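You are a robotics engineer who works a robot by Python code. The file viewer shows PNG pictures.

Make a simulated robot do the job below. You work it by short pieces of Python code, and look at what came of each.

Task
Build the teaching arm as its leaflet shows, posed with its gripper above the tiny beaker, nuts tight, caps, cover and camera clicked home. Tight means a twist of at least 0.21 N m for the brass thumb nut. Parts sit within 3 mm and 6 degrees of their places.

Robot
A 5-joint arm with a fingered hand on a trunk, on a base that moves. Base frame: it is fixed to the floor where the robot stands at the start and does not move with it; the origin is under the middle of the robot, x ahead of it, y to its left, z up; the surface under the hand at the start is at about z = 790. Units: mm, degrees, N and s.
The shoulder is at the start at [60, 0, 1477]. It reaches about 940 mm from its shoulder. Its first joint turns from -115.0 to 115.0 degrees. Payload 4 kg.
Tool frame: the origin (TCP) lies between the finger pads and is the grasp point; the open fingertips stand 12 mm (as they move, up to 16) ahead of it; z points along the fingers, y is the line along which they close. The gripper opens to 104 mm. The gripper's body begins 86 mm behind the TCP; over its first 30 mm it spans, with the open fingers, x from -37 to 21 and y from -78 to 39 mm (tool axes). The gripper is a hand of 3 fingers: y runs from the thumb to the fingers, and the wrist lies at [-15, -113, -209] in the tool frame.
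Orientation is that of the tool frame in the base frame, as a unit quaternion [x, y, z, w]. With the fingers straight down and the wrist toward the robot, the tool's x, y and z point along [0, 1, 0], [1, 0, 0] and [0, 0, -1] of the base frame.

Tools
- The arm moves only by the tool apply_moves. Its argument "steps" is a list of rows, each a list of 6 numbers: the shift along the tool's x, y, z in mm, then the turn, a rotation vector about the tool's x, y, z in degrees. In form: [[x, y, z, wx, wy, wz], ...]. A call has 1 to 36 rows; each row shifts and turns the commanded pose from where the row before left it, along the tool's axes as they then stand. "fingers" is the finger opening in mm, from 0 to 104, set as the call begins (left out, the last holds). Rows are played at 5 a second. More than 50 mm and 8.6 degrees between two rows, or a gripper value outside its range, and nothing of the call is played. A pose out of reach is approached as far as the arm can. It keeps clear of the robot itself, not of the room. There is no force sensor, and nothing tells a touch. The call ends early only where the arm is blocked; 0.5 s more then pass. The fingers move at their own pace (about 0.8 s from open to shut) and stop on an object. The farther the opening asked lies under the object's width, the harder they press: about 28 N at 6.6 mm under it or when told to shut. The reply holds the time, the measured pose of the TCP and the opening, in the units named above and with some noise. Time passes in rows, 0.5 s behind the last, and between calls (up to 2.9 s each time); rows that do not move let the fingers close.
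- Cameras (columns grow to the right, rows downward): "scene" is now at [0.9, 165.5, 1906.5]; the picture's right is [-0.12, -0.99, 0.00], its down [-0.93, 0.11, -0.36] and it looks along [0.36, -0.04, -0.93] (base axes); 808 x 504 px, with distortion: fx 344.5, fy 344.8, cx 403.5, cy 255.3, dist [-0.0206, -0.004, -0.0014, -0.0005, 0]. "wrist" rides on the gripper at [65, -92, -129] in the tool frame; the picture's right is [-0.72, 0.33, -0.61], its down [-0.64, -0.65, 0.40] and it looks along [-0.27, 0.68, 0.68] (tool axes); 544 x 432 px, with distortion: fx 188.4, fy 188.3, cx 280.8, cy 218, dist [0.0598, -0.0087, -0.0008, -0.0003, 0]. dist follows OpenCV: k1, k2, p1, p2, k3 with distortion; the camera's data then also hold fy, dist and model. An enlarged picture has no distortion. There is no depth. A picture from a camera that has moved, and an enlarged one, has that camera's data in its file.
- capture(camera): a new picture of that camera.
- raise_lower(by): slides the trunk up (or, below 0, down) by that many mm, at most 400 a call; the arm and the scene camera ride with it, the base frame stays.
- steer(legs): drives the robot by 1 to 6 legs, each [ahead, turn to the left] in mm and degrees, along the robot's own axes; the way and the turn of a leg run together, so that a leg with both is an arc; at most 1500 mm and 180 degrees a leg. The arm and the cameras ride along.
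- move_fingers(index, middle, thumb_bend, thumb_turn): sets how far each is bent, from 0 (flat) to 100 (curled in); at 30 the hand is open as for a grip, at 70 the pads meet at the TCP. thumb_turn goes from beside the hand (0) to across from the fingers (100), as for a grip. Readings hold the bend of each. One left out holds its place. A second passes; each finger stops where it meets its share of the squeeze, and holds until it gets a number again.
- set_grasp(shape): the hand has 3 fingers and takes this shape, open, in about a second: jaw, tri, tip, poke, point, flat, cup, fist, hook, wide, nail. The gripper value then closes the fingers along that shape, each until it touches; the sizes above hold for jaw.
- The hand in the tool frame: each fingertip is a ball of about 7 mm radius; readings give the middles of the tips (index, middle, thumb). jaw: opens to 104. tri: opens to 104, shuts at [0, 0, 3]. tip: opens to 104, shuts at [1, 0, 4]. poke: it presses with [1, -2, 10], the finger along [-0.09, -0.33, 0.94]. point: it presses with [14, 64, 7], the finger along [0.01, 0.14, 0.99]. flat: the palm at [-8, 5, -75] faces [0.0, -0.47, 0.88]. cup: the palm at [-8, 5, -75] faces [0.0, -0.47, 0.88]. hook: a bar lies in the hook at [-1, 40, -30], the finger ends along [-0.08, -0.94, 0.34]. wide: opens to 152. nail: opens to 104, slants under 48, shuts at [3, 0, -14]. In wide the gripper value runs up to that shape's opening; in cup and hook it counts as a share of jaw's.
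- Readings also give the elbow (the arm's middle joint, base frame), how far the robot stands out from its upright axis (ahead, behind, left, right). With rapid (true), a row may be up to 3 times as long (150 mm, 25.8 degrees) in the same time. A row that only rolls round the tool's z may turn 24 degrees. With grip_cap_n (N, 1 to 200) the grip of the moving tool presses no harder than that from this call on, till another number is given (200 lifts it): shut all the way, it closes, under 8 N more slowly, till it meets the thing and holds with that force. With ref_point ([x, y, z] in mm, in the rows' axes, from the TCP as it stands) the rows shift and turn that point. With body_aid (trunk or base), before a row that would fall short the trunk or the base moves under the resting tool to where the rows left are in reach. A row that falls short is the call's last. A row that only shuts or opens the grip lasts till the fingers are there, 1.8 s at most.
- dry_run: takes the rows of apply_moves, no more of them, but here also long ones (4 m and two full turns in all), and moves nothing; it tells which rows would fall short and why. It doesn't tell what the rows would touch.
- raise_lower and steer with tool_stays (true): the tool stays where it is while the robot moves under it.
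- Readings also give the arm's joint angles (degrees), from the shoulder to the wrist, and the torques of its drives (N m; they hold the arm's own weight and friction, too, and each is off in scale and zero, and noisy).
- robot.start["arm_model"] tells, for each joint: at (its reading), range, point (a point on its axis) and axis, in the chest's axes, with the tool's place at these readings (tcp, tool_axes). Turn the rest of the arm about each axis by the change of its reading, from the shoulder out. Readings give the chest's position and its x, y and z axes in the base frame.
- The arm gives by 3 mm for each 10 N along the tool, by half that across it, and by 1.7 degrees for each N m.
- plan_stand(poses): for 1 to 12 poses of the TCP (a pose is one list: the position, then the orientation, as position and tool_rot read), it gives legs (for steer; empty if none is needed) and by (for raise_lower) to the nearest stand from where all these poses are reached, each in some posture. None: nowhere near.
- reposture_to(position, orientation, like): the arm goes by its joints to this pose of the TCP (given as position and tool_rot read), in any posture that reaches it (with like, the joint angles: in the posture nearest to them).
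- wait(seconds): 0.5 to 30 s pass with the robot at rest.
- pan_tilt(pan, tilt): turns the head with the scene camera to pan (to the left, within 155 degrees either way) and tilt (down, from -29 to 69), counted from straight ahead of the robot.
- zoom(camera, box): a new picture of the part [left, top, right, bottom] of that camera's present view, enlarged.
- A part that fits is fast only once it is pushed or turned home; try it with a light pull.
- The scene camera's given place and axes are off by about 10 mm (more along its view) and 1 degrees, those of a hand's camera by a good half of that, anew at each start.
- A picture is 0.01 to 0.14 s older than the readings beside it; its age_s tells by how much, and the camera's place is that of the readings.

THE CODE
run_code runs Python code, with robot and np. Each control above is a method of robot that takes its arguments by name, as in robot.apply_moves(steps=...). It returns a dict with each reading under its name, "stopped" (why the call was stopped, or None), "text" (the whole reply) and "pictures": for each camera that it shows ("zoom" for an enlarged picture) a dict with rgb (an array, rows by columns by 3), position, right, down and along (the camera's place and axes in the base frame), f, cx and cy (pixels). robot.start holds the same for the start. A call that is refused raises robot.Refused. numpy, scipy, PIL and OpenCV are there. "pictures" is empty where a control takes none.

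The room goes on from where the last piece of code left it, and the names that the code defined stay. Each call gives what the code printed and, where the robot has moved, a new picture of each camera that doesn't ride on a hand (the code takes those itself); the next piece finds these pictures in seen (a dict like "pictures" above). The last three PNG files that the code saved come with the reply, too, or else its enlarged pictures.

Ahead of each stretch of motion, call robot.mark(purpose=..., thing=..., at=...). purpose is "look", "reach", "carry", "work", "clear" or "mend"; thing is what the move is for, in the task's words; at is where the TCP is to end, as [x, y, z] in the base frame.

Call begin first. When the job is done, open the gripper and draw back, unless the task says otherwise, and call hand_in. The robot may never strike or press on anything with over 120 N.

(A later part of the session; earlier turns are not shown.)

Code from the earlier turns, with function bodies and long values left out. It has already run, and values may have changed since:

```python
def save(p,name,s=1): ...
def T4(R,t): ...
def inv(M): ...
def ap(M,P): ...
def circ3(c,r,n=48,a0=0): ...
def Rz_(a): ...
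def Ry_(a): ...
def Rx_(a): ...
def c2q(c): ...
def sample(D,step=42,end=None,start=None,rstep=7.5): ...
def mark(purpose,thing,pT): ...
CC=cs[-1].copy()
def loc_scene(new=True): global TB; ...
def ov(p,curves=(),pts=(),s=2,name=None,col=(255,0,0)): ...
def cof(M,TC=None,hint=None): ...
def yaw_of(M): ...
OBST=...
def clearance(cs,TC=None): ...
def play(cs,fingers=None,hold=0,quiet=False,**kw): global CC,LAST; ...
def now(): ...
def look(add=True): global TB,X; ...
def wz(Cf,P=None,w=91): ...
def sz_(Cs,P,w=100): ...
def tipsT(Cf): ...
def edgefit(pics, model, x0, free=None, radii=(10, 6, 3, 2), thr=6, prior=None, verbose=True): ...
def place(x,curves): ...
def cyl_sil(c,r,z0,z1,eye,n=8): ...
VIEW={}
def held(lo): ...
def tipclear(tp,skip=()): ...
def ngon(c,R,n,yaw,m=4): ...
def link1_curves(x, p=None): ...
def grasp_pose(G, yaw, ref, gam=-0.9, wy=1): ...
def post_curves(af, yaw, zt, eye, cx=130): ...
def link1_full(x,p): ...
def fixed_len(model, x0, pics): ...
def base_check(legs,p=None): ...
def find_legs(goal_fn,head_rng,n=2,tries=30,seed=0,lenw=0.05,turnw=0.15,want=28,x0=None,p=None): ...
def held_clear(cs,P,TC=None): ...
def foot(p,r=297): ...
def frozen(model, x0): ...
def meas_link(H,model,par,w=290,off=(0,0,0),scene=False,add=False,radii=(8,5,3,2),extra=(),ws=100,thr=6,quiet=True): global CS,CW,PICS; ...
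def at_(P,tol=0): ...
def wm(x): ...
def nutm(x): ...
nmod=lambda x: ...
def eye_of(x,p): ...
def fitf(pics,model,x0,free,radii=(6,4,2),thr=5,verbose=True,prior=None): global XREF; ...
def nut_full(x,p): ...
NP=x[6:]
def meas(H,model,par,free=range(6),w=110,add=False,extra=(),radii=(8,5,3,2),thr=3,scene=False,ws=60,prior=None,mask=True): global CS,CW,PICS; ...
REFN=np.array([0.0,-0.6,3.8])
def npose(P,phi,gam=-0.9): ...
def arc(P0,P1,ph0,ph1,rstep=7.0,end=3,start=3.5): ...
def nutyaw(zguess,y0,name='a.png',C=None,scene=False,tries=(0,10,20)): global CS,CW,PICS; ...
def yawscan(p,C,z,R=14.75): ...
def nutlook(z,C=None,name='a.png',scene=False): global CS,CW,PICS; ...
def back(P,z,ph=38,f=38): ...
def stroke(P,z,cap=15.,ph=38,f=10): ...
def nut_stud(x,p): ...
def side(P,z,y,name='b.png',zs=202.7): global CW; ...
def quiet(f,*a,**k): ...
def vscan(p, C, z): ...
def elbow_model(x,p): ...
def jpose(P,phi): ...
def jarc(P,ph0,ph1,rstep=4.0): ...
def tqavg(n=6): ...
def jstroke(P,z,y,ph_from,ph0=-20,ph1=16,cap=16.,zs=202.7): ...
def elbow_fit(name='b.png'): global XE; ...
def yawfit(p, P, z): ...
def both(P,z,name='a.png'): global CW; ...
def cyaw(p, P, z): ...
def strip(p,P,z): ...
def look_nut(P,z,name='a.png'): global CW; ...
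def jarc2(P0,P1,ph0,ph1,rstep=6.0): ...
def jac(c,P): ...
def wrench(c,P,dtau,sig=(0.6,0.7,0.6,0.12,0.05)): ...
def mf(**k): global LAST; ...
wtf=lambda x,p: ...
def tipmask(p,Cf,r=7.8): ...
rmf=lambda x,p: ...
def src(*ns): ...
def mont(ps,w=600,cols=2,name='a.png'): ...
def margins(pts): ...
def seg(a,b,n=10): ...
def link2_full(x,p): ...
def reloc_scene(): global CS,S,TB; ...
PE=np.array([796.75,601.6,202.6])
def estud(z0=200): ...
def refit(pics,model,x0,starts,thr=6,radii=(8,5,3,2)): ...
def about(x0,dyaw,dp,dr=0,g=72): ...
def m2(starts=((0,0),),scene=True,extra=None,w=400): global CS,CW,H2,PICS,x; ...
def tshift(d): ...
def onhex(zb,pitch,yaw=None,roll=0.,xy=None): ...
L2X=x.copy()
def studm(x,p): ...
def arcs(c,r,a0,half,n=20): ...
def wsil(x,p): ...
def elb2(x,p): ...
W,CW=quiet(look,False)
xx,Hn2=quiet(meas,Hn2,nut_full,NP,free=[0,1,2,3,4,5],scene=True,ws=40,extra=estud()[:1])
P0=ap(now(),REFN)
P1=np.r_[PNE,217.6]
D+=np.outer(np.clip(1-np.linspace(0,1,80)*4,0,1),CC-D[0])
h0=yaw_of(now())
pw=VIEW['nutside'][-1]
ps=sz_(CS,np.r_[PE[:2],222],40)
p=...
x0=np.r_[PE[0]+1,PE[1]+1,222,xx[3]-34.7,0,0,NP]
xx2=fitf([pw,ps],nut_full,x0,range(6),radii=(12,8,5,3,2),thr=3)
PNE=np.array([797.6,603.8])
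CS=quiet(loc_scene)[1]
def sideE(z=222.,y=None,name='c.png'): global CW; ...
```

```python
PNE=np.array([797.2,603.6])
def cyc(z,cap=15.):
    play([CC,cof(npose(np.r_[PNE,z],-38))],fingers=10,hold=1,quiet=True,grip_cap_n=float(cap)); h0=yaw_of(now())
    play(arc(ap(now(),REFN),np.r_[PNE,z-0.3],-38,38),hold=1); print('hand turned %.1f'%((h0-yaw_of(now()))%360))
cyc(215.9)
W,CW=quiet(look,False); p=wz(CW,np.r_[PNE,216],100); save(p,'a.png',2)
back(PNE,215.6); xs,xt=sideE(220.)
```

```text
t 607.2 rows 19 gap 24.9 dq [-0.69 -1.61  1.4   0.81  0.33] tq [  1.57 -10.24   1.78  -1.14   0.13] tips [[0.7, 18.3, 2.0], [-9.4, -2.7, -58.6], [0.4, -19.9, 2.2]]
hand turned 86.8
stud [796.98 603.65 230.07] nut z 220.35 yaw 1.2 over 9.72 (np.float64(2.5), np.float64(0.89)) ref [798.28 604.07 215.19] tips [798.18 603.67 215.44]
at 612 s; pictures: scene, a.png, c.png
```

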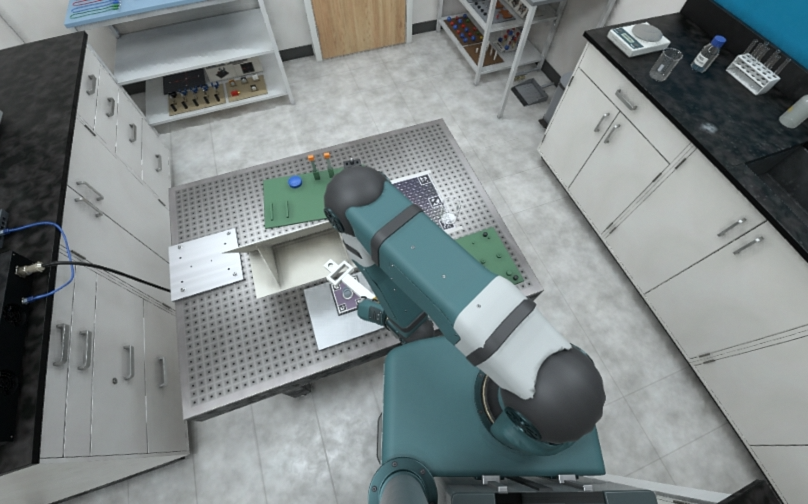

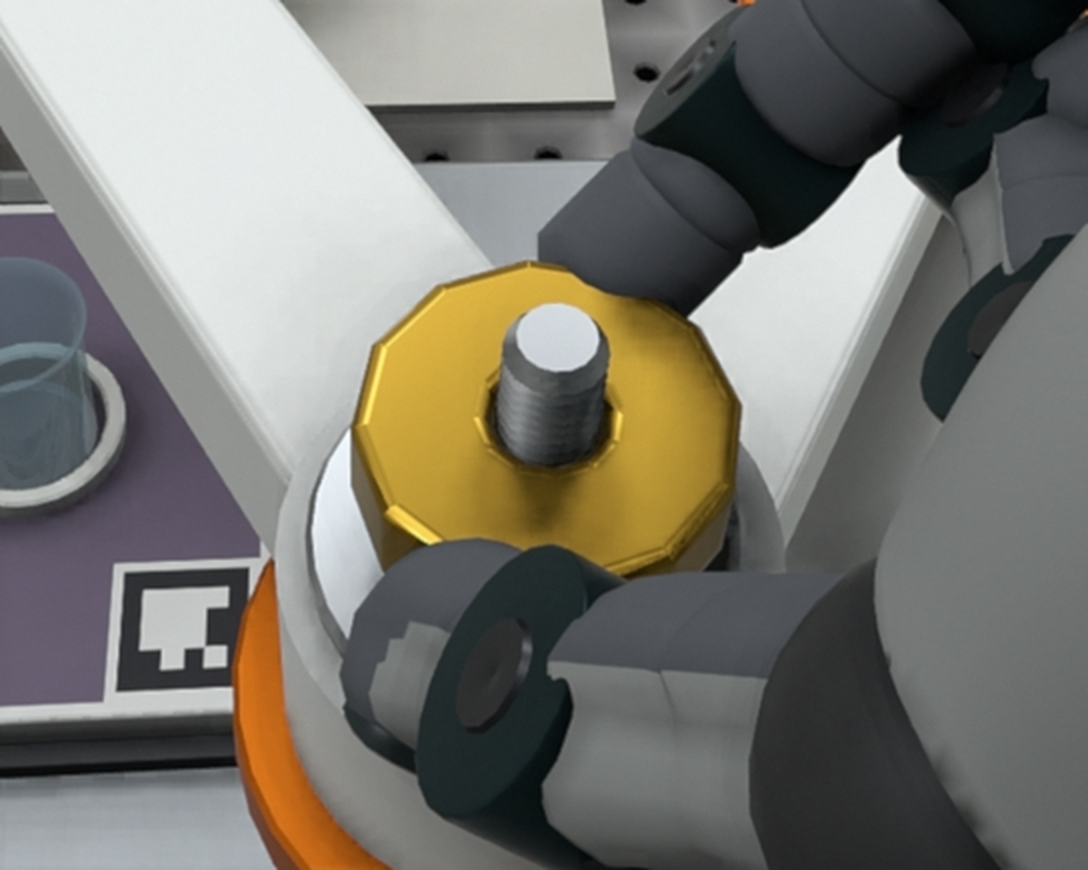

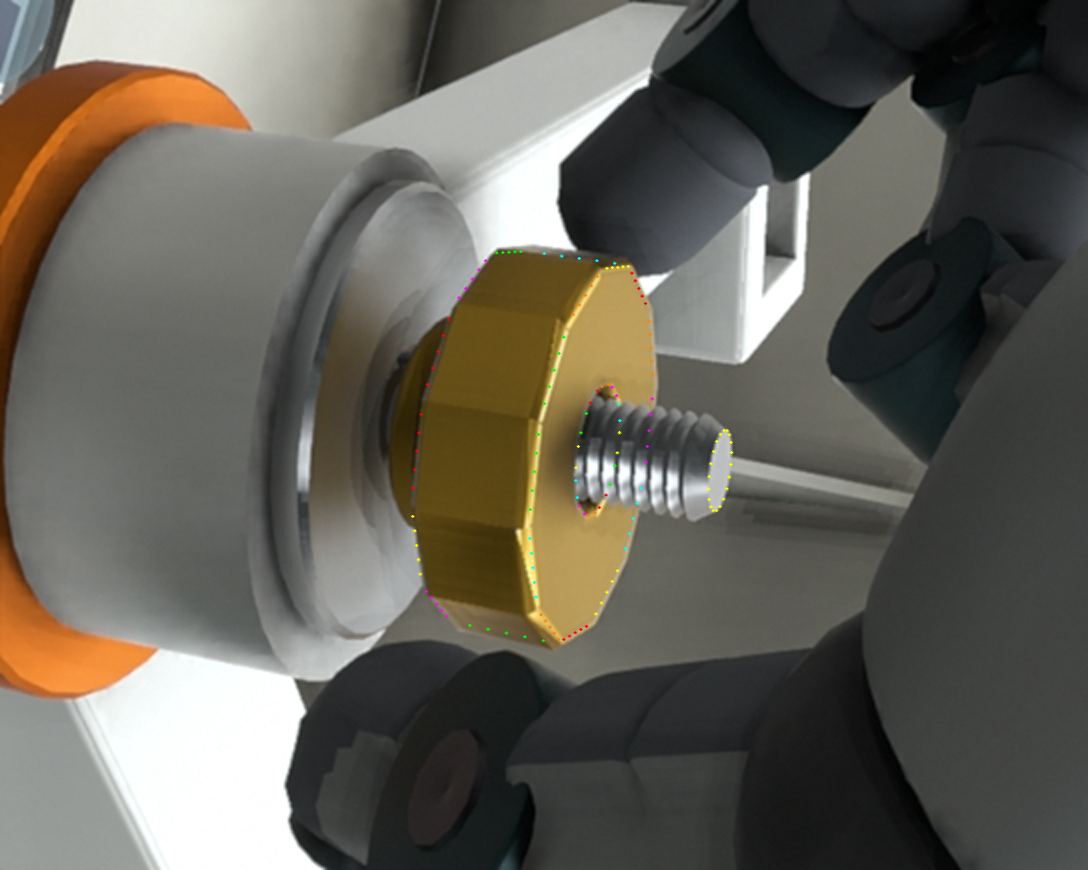

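```python
PNE=np.array([797.0,603.5]); ys=[2.5]
for i in range(2):
    cyc(xs[2]-4.7); back(PNE,xs[2]-5.0); xs,xt=sideE(xs[2]-0.3)
```

```text
t 616.7 rows 19 gap 24.2 dq [-0.71 -1.55  1.39  0.46  0.23] tq [  2.03 -10.95   1.22  -1.38   0.14] tips [[-0.5, 16.8, 3.4], [-8.3, -1.9, -58.6], [-0.3, -20.2, 2.2]]
hand turned 86.8
stud [795.23 602.75 229.75] nut z 219.54 yaw 7.1 over 10.21 (np.float64(6.7), np.float64(0.88)) ref [796.69 603.59 216.27] tips [797.19 603.59 216.48]
t 626.8 rows 19 gap 22.5 dq [-0.59 -1.76  1.55  0.91  0.33] tq [ -0.44 -10.97   2.1   -0.77   0.11] tips [[0.2, 16.8, 3.9], [-8.3, -2.7, -58.0], [0.1, -19.6, 3.2]]
hand turned 86.8
stud [796.88 603.12 230.14] nut z 219.85 yaw 5.7 over 10.29 (np.float64(6.8), np.float64(0.87)) ref [797.09 603.15 214.59] tips [797.21 603.19 214.02]
at 632 s; pictures: scene, c.png
```

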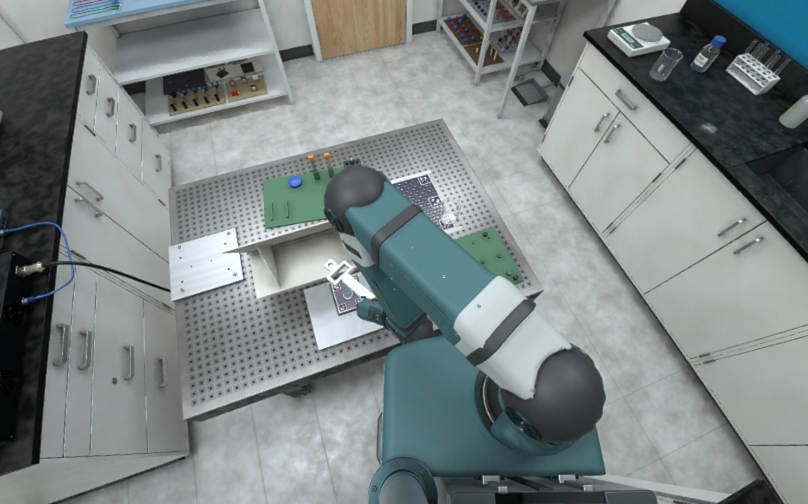

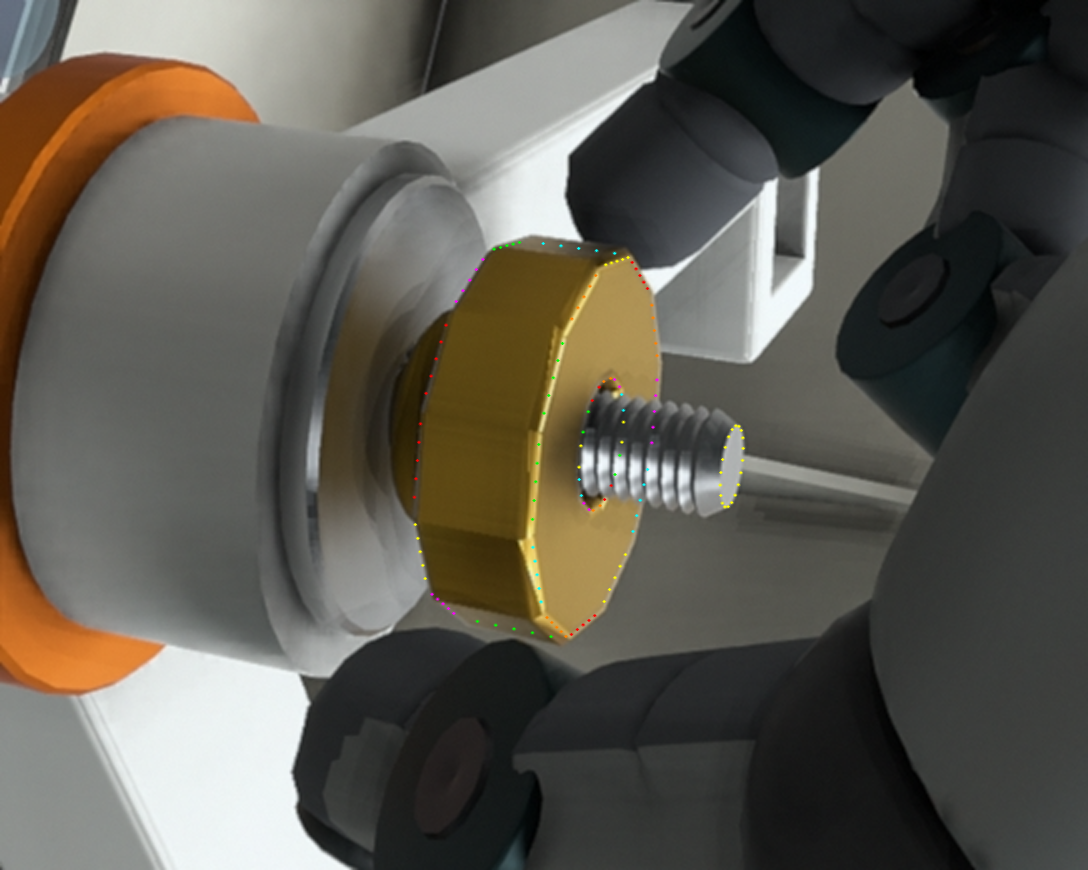

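```python
def gapE(xt,xs,name='b.png'):
    p=VIEW['nutside'][-1]
    def m(x,p):
        eye=np.array(p['position']); a=np.arctan2(eye[1]-x[1],eye[0]-x[0])
        return [arcs([x[0],x[1],x[2]],16.9,a,100,30),arcs([xt[0],xt[1],x[3]],20.9,a,85,30)]
    x=edgefit([p],m,np.r_[xt[:2],205.2,201.7],free=[2,3],radii=(8,5,3),thr=3,verbose=False)
    ov(p,m(x,p)+[circ3([xt[0],xt[1],xs[2]-14],8,30)],name=name)
    print('washer top %.2f link top %.2f nut top over washer %.2f'%(x[2],x[3],xs[2]-x[2]))
gapE(xt,xs)
def l2fit(name='a.png'):
    global CS,L2X
    CS=quiet(loc_scene)[1]; p=sz_(CS,place(L2X[:6],[[150,0,0]])[0],70)
    x0=L2X.copy(); x0[:3]=[796.6,602.4,201.7]
    def m(x,p): return [c for c in link2_full(x,p) if (ap(inv(T4(Rz_(x[3])@Rx_(x[4])@Ry_(x[5]),x[:3])),c)[:,0]>110).all()]
    x=edgefit([p],frozen(m,x0),x0,free=[3,5],radii=(8,5,3,2),verbose=False); ov(p,frozen(m,x)(x,p),s=1.5,name=name); L2X=x; print('link2 yaw %.2f droop %.2f'%(x[3],x[5]))
l2fit()
```

```text
washer top 204.33 link top 201.46 nut top over washer 15.52
link2 yaw -151.43 droop 1.51
at 632 s; pictures: b.png, a.png
```

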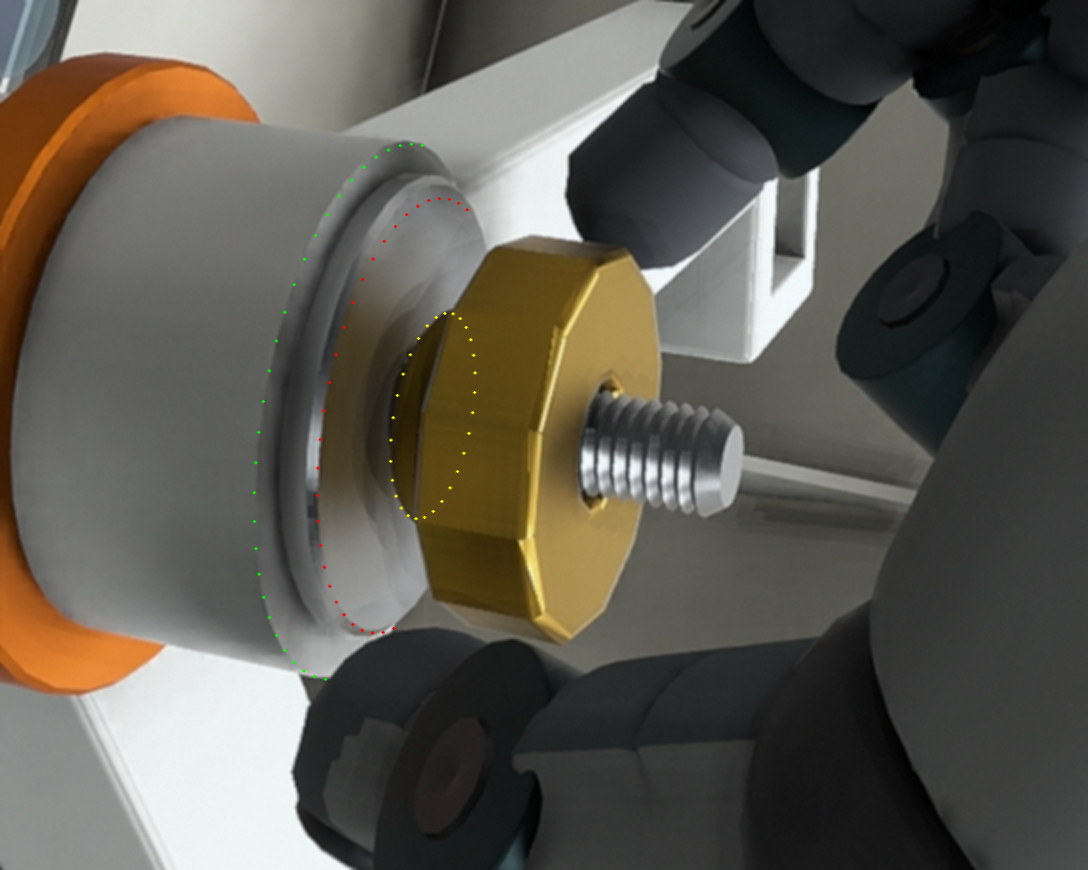

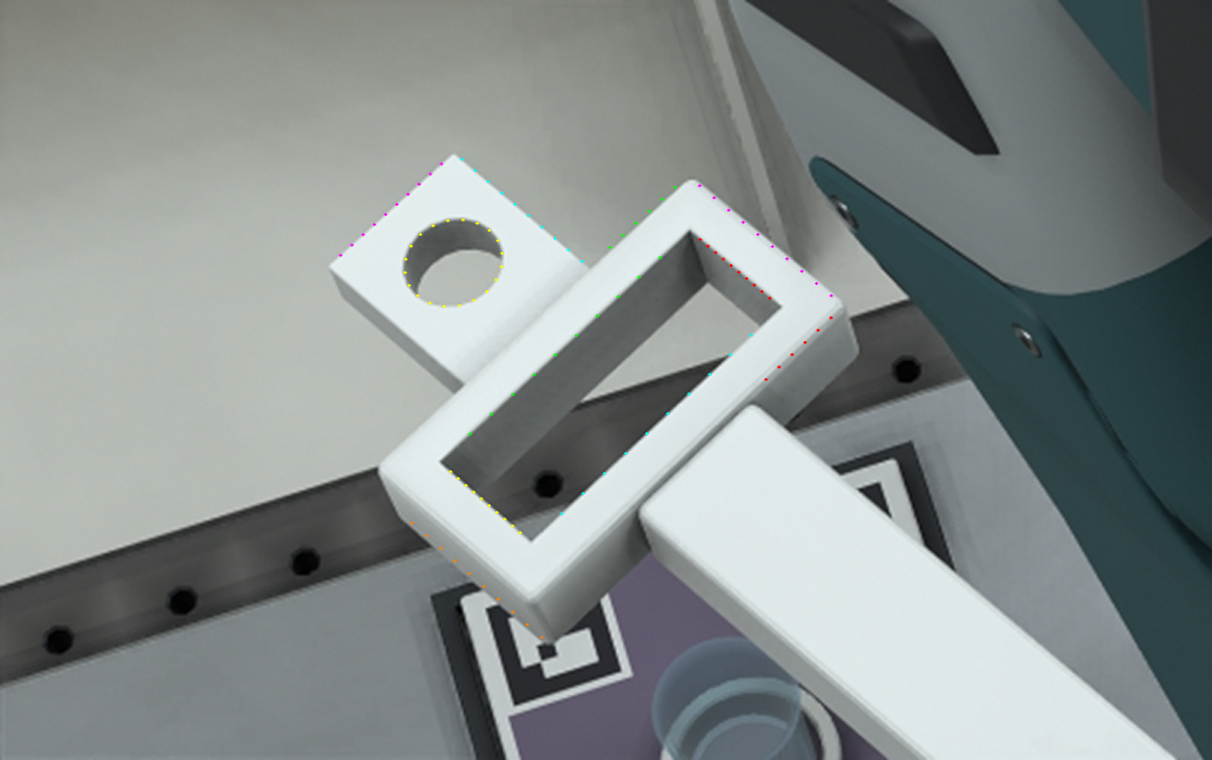

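```python
for i in range(3):
    z=xt[2]-10.3-0.3*i if i==0 else xs[2]
    cyc(xs[2]-4.6); back(PNE,xs[2]-4.8); xs,xt=sideE(xs[2]-0.3); gapE(xt,xs); l2fit()
    if L2X[5]<0.9: break
```

```text
t 636.5 rows 19 gap 21.2 dq [-0.75 -1.7   1.59  0.81  0.43] tq [  0.54 -10.22   2.21  -0.86   0.14] tips [[-0.3, 17.4, 4.4], [-9.0, -2.7, -58.4], [0.3, -19.6, 2.6]]
hand turned 86.8
stud [795.31 603.47 229.65] nut z 218.72 yaw 9.9 over 10.93 (np.float64(7.8), np.float64(0.82)) ref [796.82 604.16 215.13] tips [796.09 603.47 216.09]
washer top 203.34 link top 201.73 nut top over washer 15.38
link2 yaw -151.31 droop 1.89
t 646.2 rows 19 gap 23.3 dq [-0.64 -1.6   1.7   0.5   0.53] tq [  1.25 -10.39   2.32  -0.91   0.1 ] tips [[0.2, 18.0, 4.0], [-7.8, -3.1, -58.8], [-0.3, -20.3, 2.6]]
hand turned 86.8
stud [796.85 603.62 229.99] nut z 218.99 yaw 5.7 over 11.00 (np.float64(6.8), np.float64(0.92)) ref [798.2  603.64 215.43] tips [798.21 603.18 216.02]
washer top 204.06 link top 201.18 nut top over washer 14.93
link2 yaw -151.32 droop 1.85
t 655.9 rows 19 gap 22.3 dq [-0.66 -1.52  1.73  0.09  0.33] tq [ -0.65 -11.2    1.74  -1.03   0.18] tips [[0.1, 16.5, 4.3], [-8.4, -1.3, -58.1], [1.3, -19.4, 3.0]]
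hand turned 86.8
stud [796.83 602.69 230.2 ] nut z 219.00 yaw 6.1 over 11.20 (np.float64(6.8), np.float64(0.9)) ref [796.85 603.11 213.87] tips [796.67 602.92 213.74]
washer top 204.41 link top 201.55 nut top over washer 14.59
link2 yaw -151.50 droop 1.22
at 661 s; pictures: scene, c.png, b.png, a.png
```

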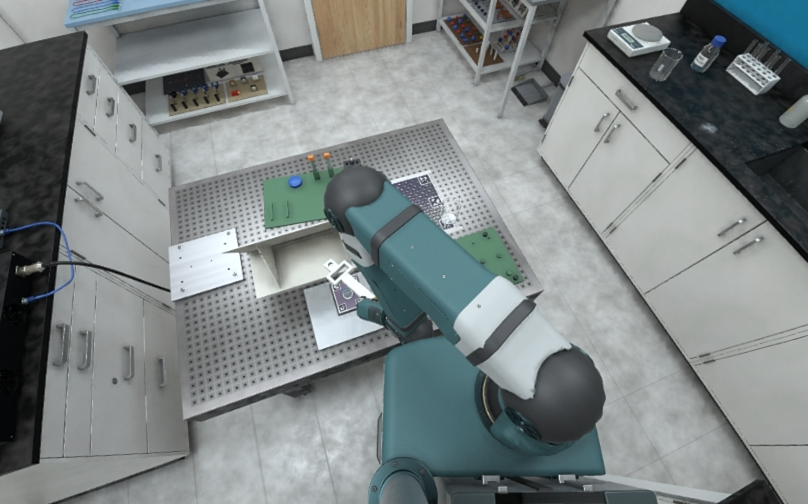

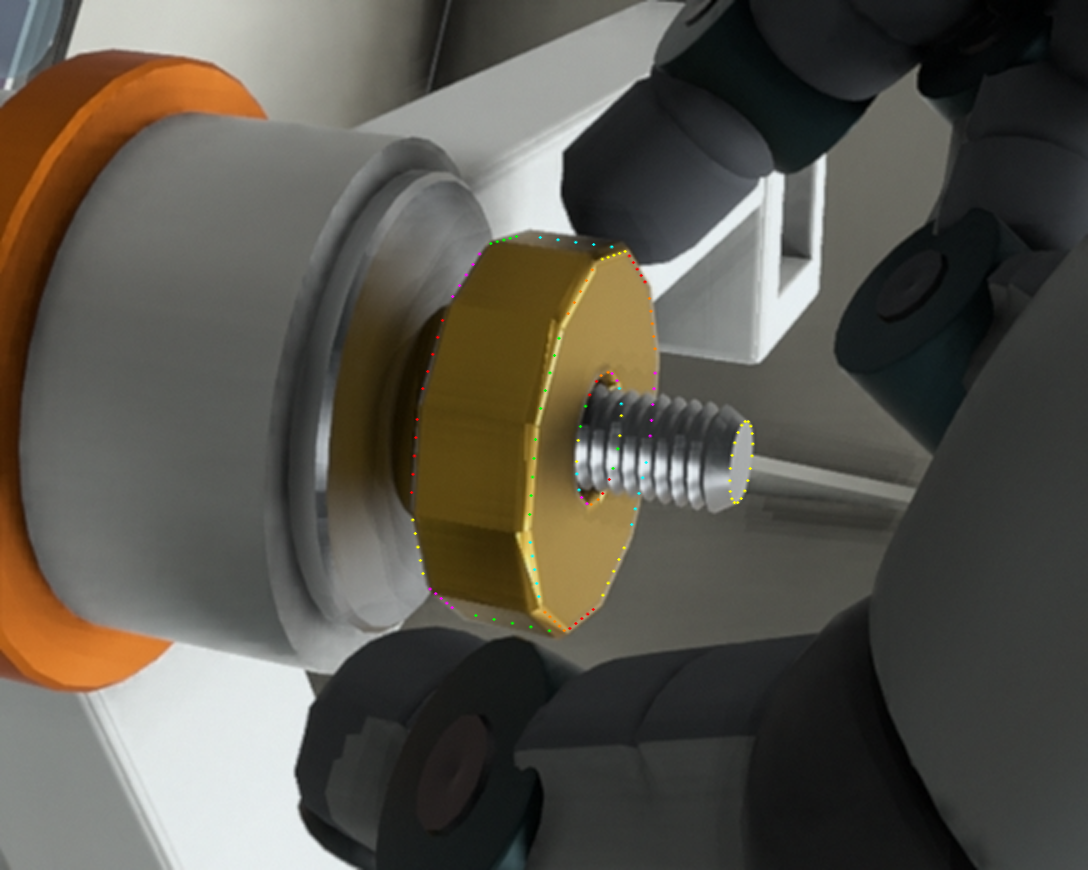

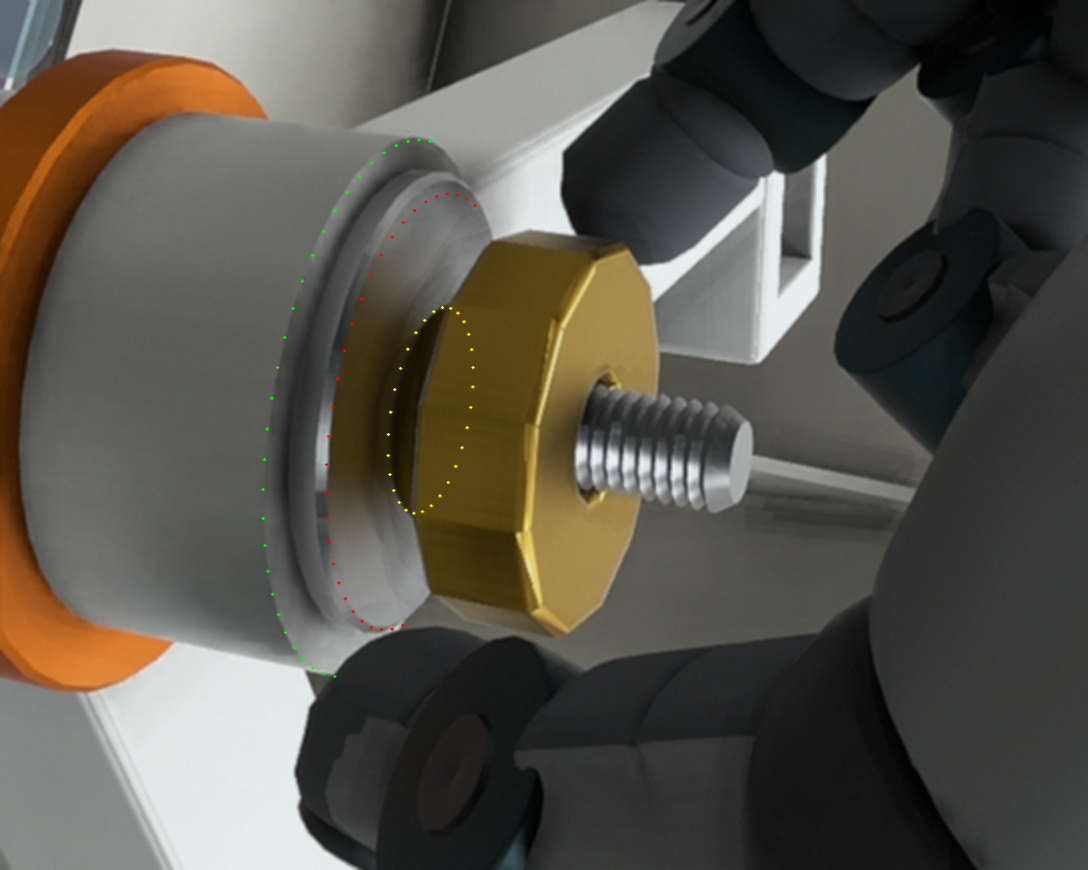

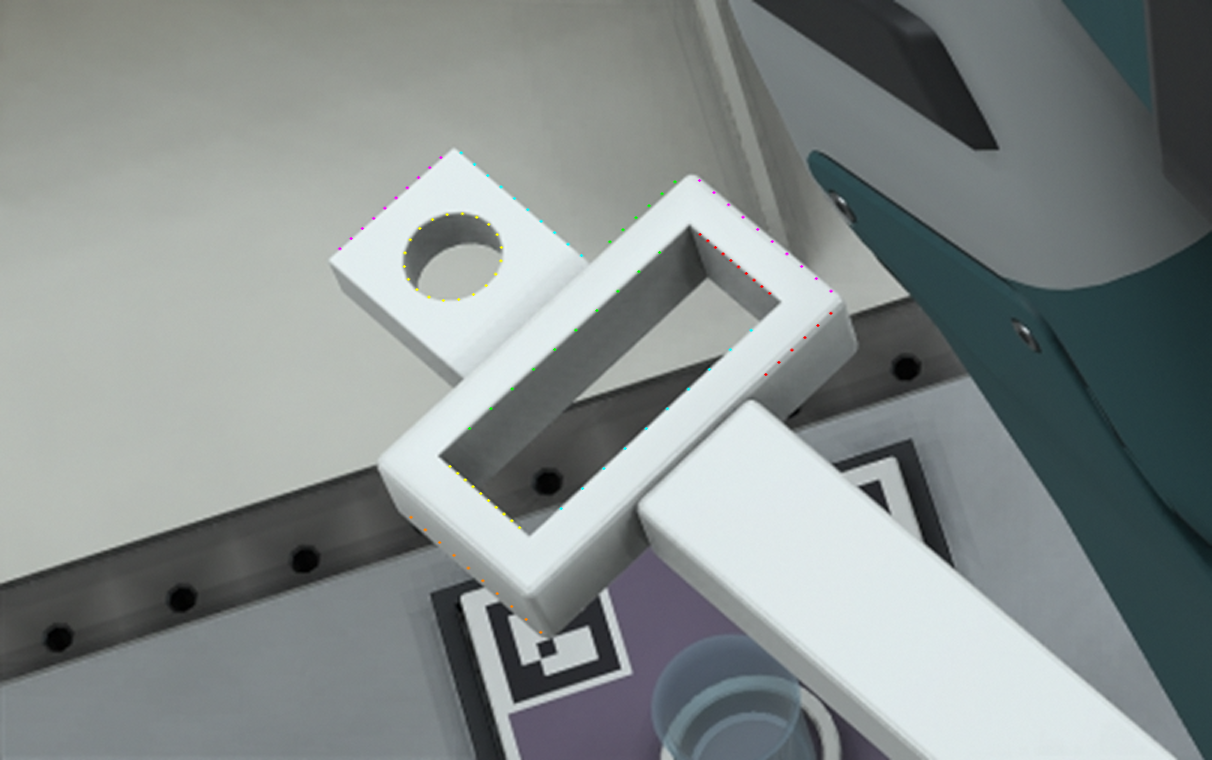

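```python
cyc(214.3); l2fit()
W,CW=quiet(look,False); p=wz(CW,np.r_[PNE,215],100); save(p,'b.png',2); p['mask']=tipmask(p,CW); print(yawscan(p,PNE,218.6))
```

```text
t 665.5 rows 19 gap 21.7 dq [-0.62 -1.9   1.96  0.74  0.43] tq [  0.87 -10.05   2.56  -0.89   0.08] tips [[-0.3, 16.8, 4.1], [-7.4, -1.8, -58.9], [0.4, -20.0, 3.0]]
hand turned 86.8
link2 yaw -151.42 droop 1.62
(np.float64(9.5), np.float64(0.46), np.float64(1.74), array([14.66,  0.88, -0.18]), 86)
at 666 s; pictures: scene, a.png, b.png
```

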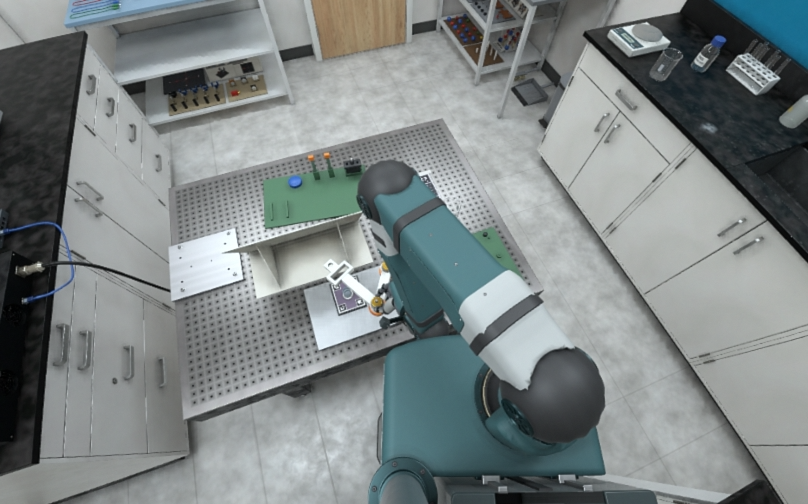

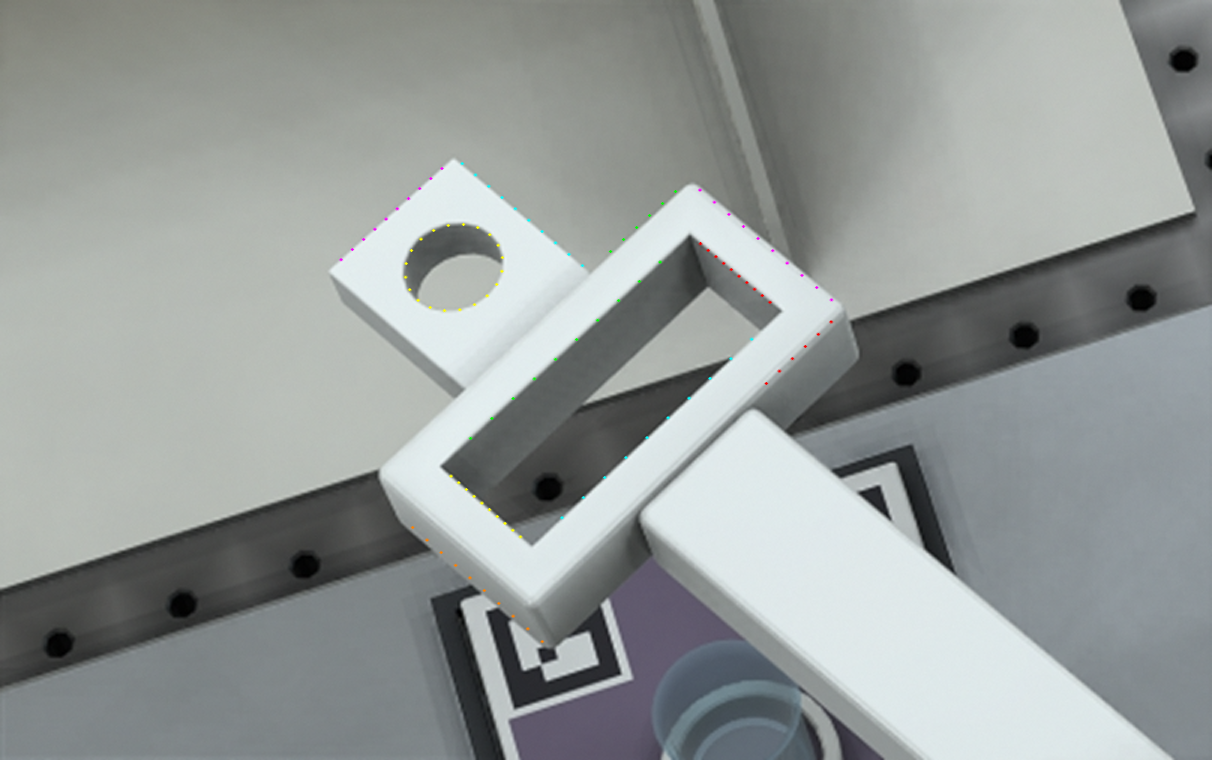

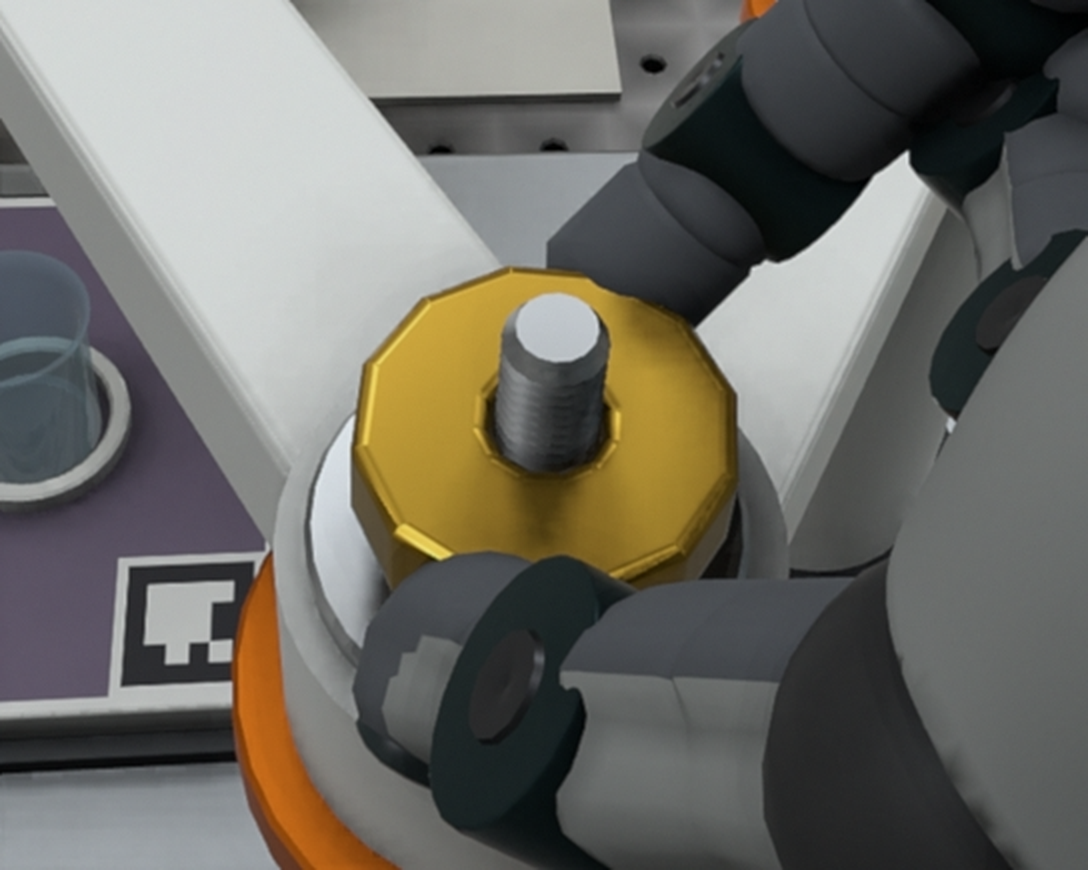

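```python
back(PNE,214.2); xs,xt=sideE(218.6); gapE(xt,xs); l2fit()
cyc(214.1); l2fit()
back(PNE,214.0); xs,xt=sideE(218.3); gapE(xt,xs); l2fit()
```

```text
stud [796.9  603.42 230.08] nut z 218.49 yaw 7.6 over 11.59 (np.float64(6.9), np.float64(0.91)) ref [798.12 603.66 214.17] tips [798.44 603.83 214.89]
washer top 204.20 link top 201.30 nut top over washer 14.29
link2 yaw -151.37 droop 1.72
t 675.7 rows 19 gap 24.4 dq [-0.68 -1.73  1.97  0.26  0.63] tq [  2.02 -10.46   1.86  -1.11   0.04] tips [[0.1, 18.5, 2.3], [-9.7, -2.8, -59.0], [-0.4, -20.0, 2.2]]
hand turned 86.7
link2 yaw -151.53 droop 1.17
stud [796.83 602.77 230.19] nut z 218.37 yaw 6.8 over 11.82 (np.float64(7.0), np.float64(0.92)) ref [796.94 603.07 214.68] tips [797.62 603.27 215.04]
washer top 204.37 link top 201.56 nut top over washer 13.99
link2 yaw -151.52 droop 1.27
at 681 s; pictures: scene, c.png, b.png, a.png
```

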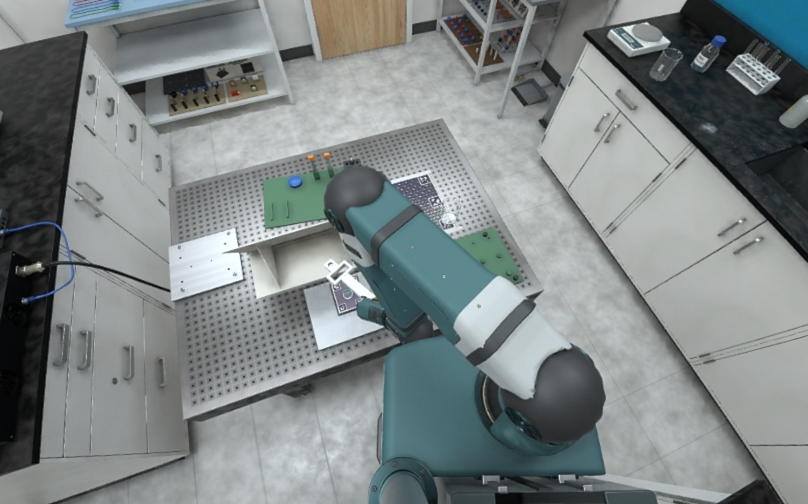

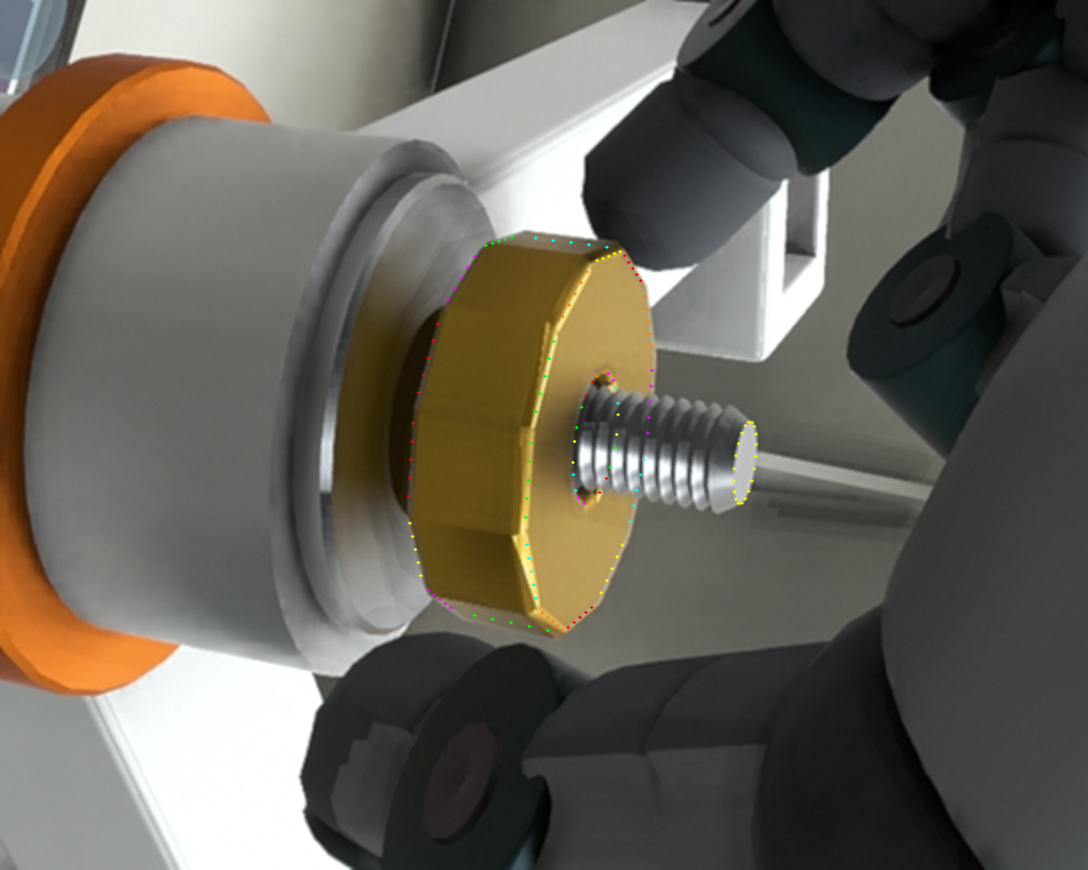

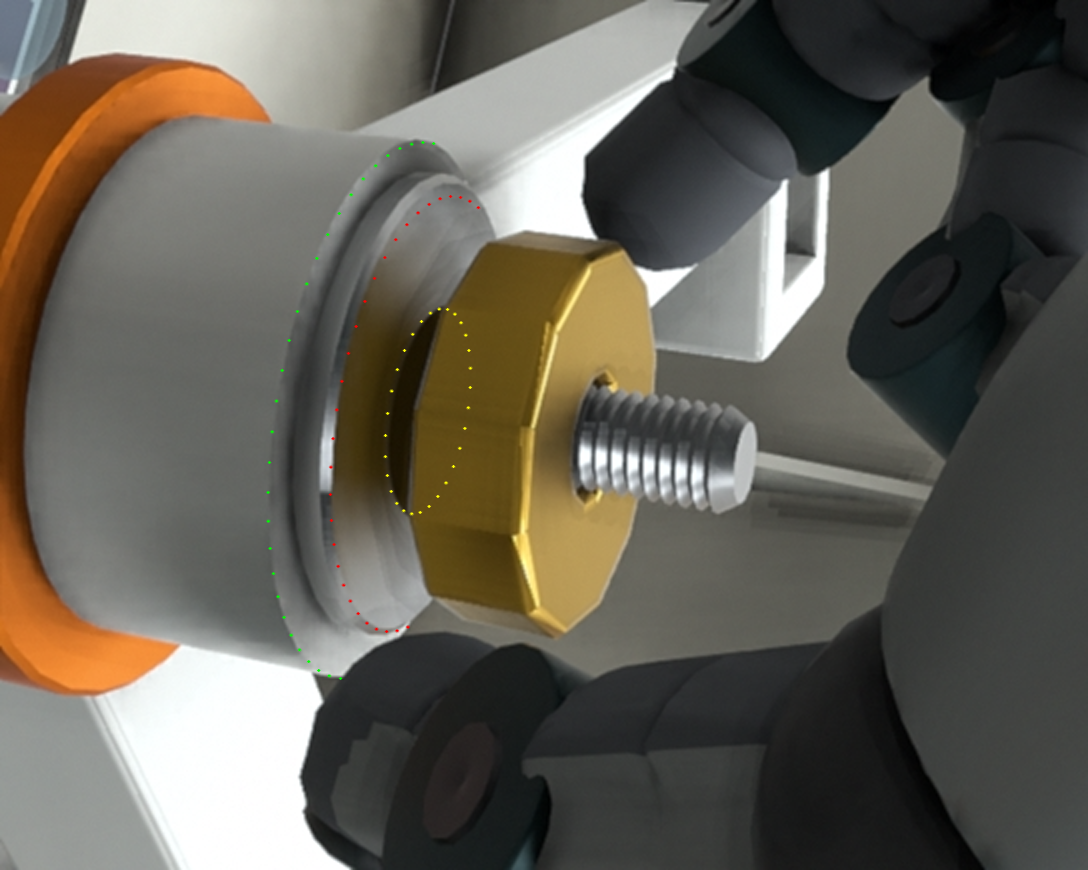

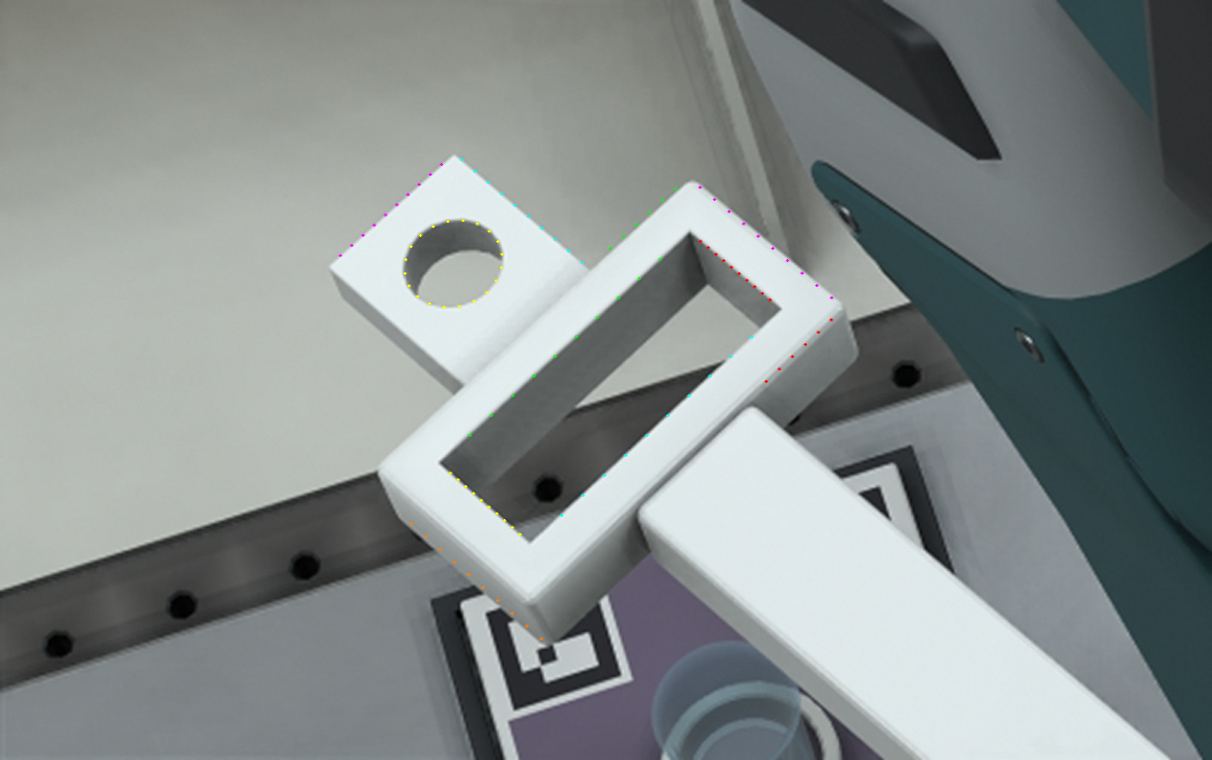

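```python
cyc(213.8); l2fit()
back(PNE,213.6); xs,xt=sideE(218.0); gapE(xt,xs); l2fit()
```

```text
t 685.8 rows 19 gap 24.3 dq [-0.74 -1.91  2.02  0.69  0.53] tq [  1.79 -10.68   1.74  -1.31   0.08] tips [[2.6, 18.3, 4.1], [-9.1, -2.8, -59.0], [1.8, -19.8, 3.5]]
hand turned 86.7
link2 yaw -151.58 droop 0.88
stud [796.79 602.37 230.26] nut z 218.16 yaw 7.8 over 12.11 (np.float64(7.2), np.float64(0.92)) ref [796.94 603.31 213.43] tips [796.73 603.3  213.38]
washer top 204.18 link top 201.54 nut top over washer 13.97
link2 yaw -151.58 droop 0.85
at 691 s; pictures: scene, c.png, b.png, a.png
```

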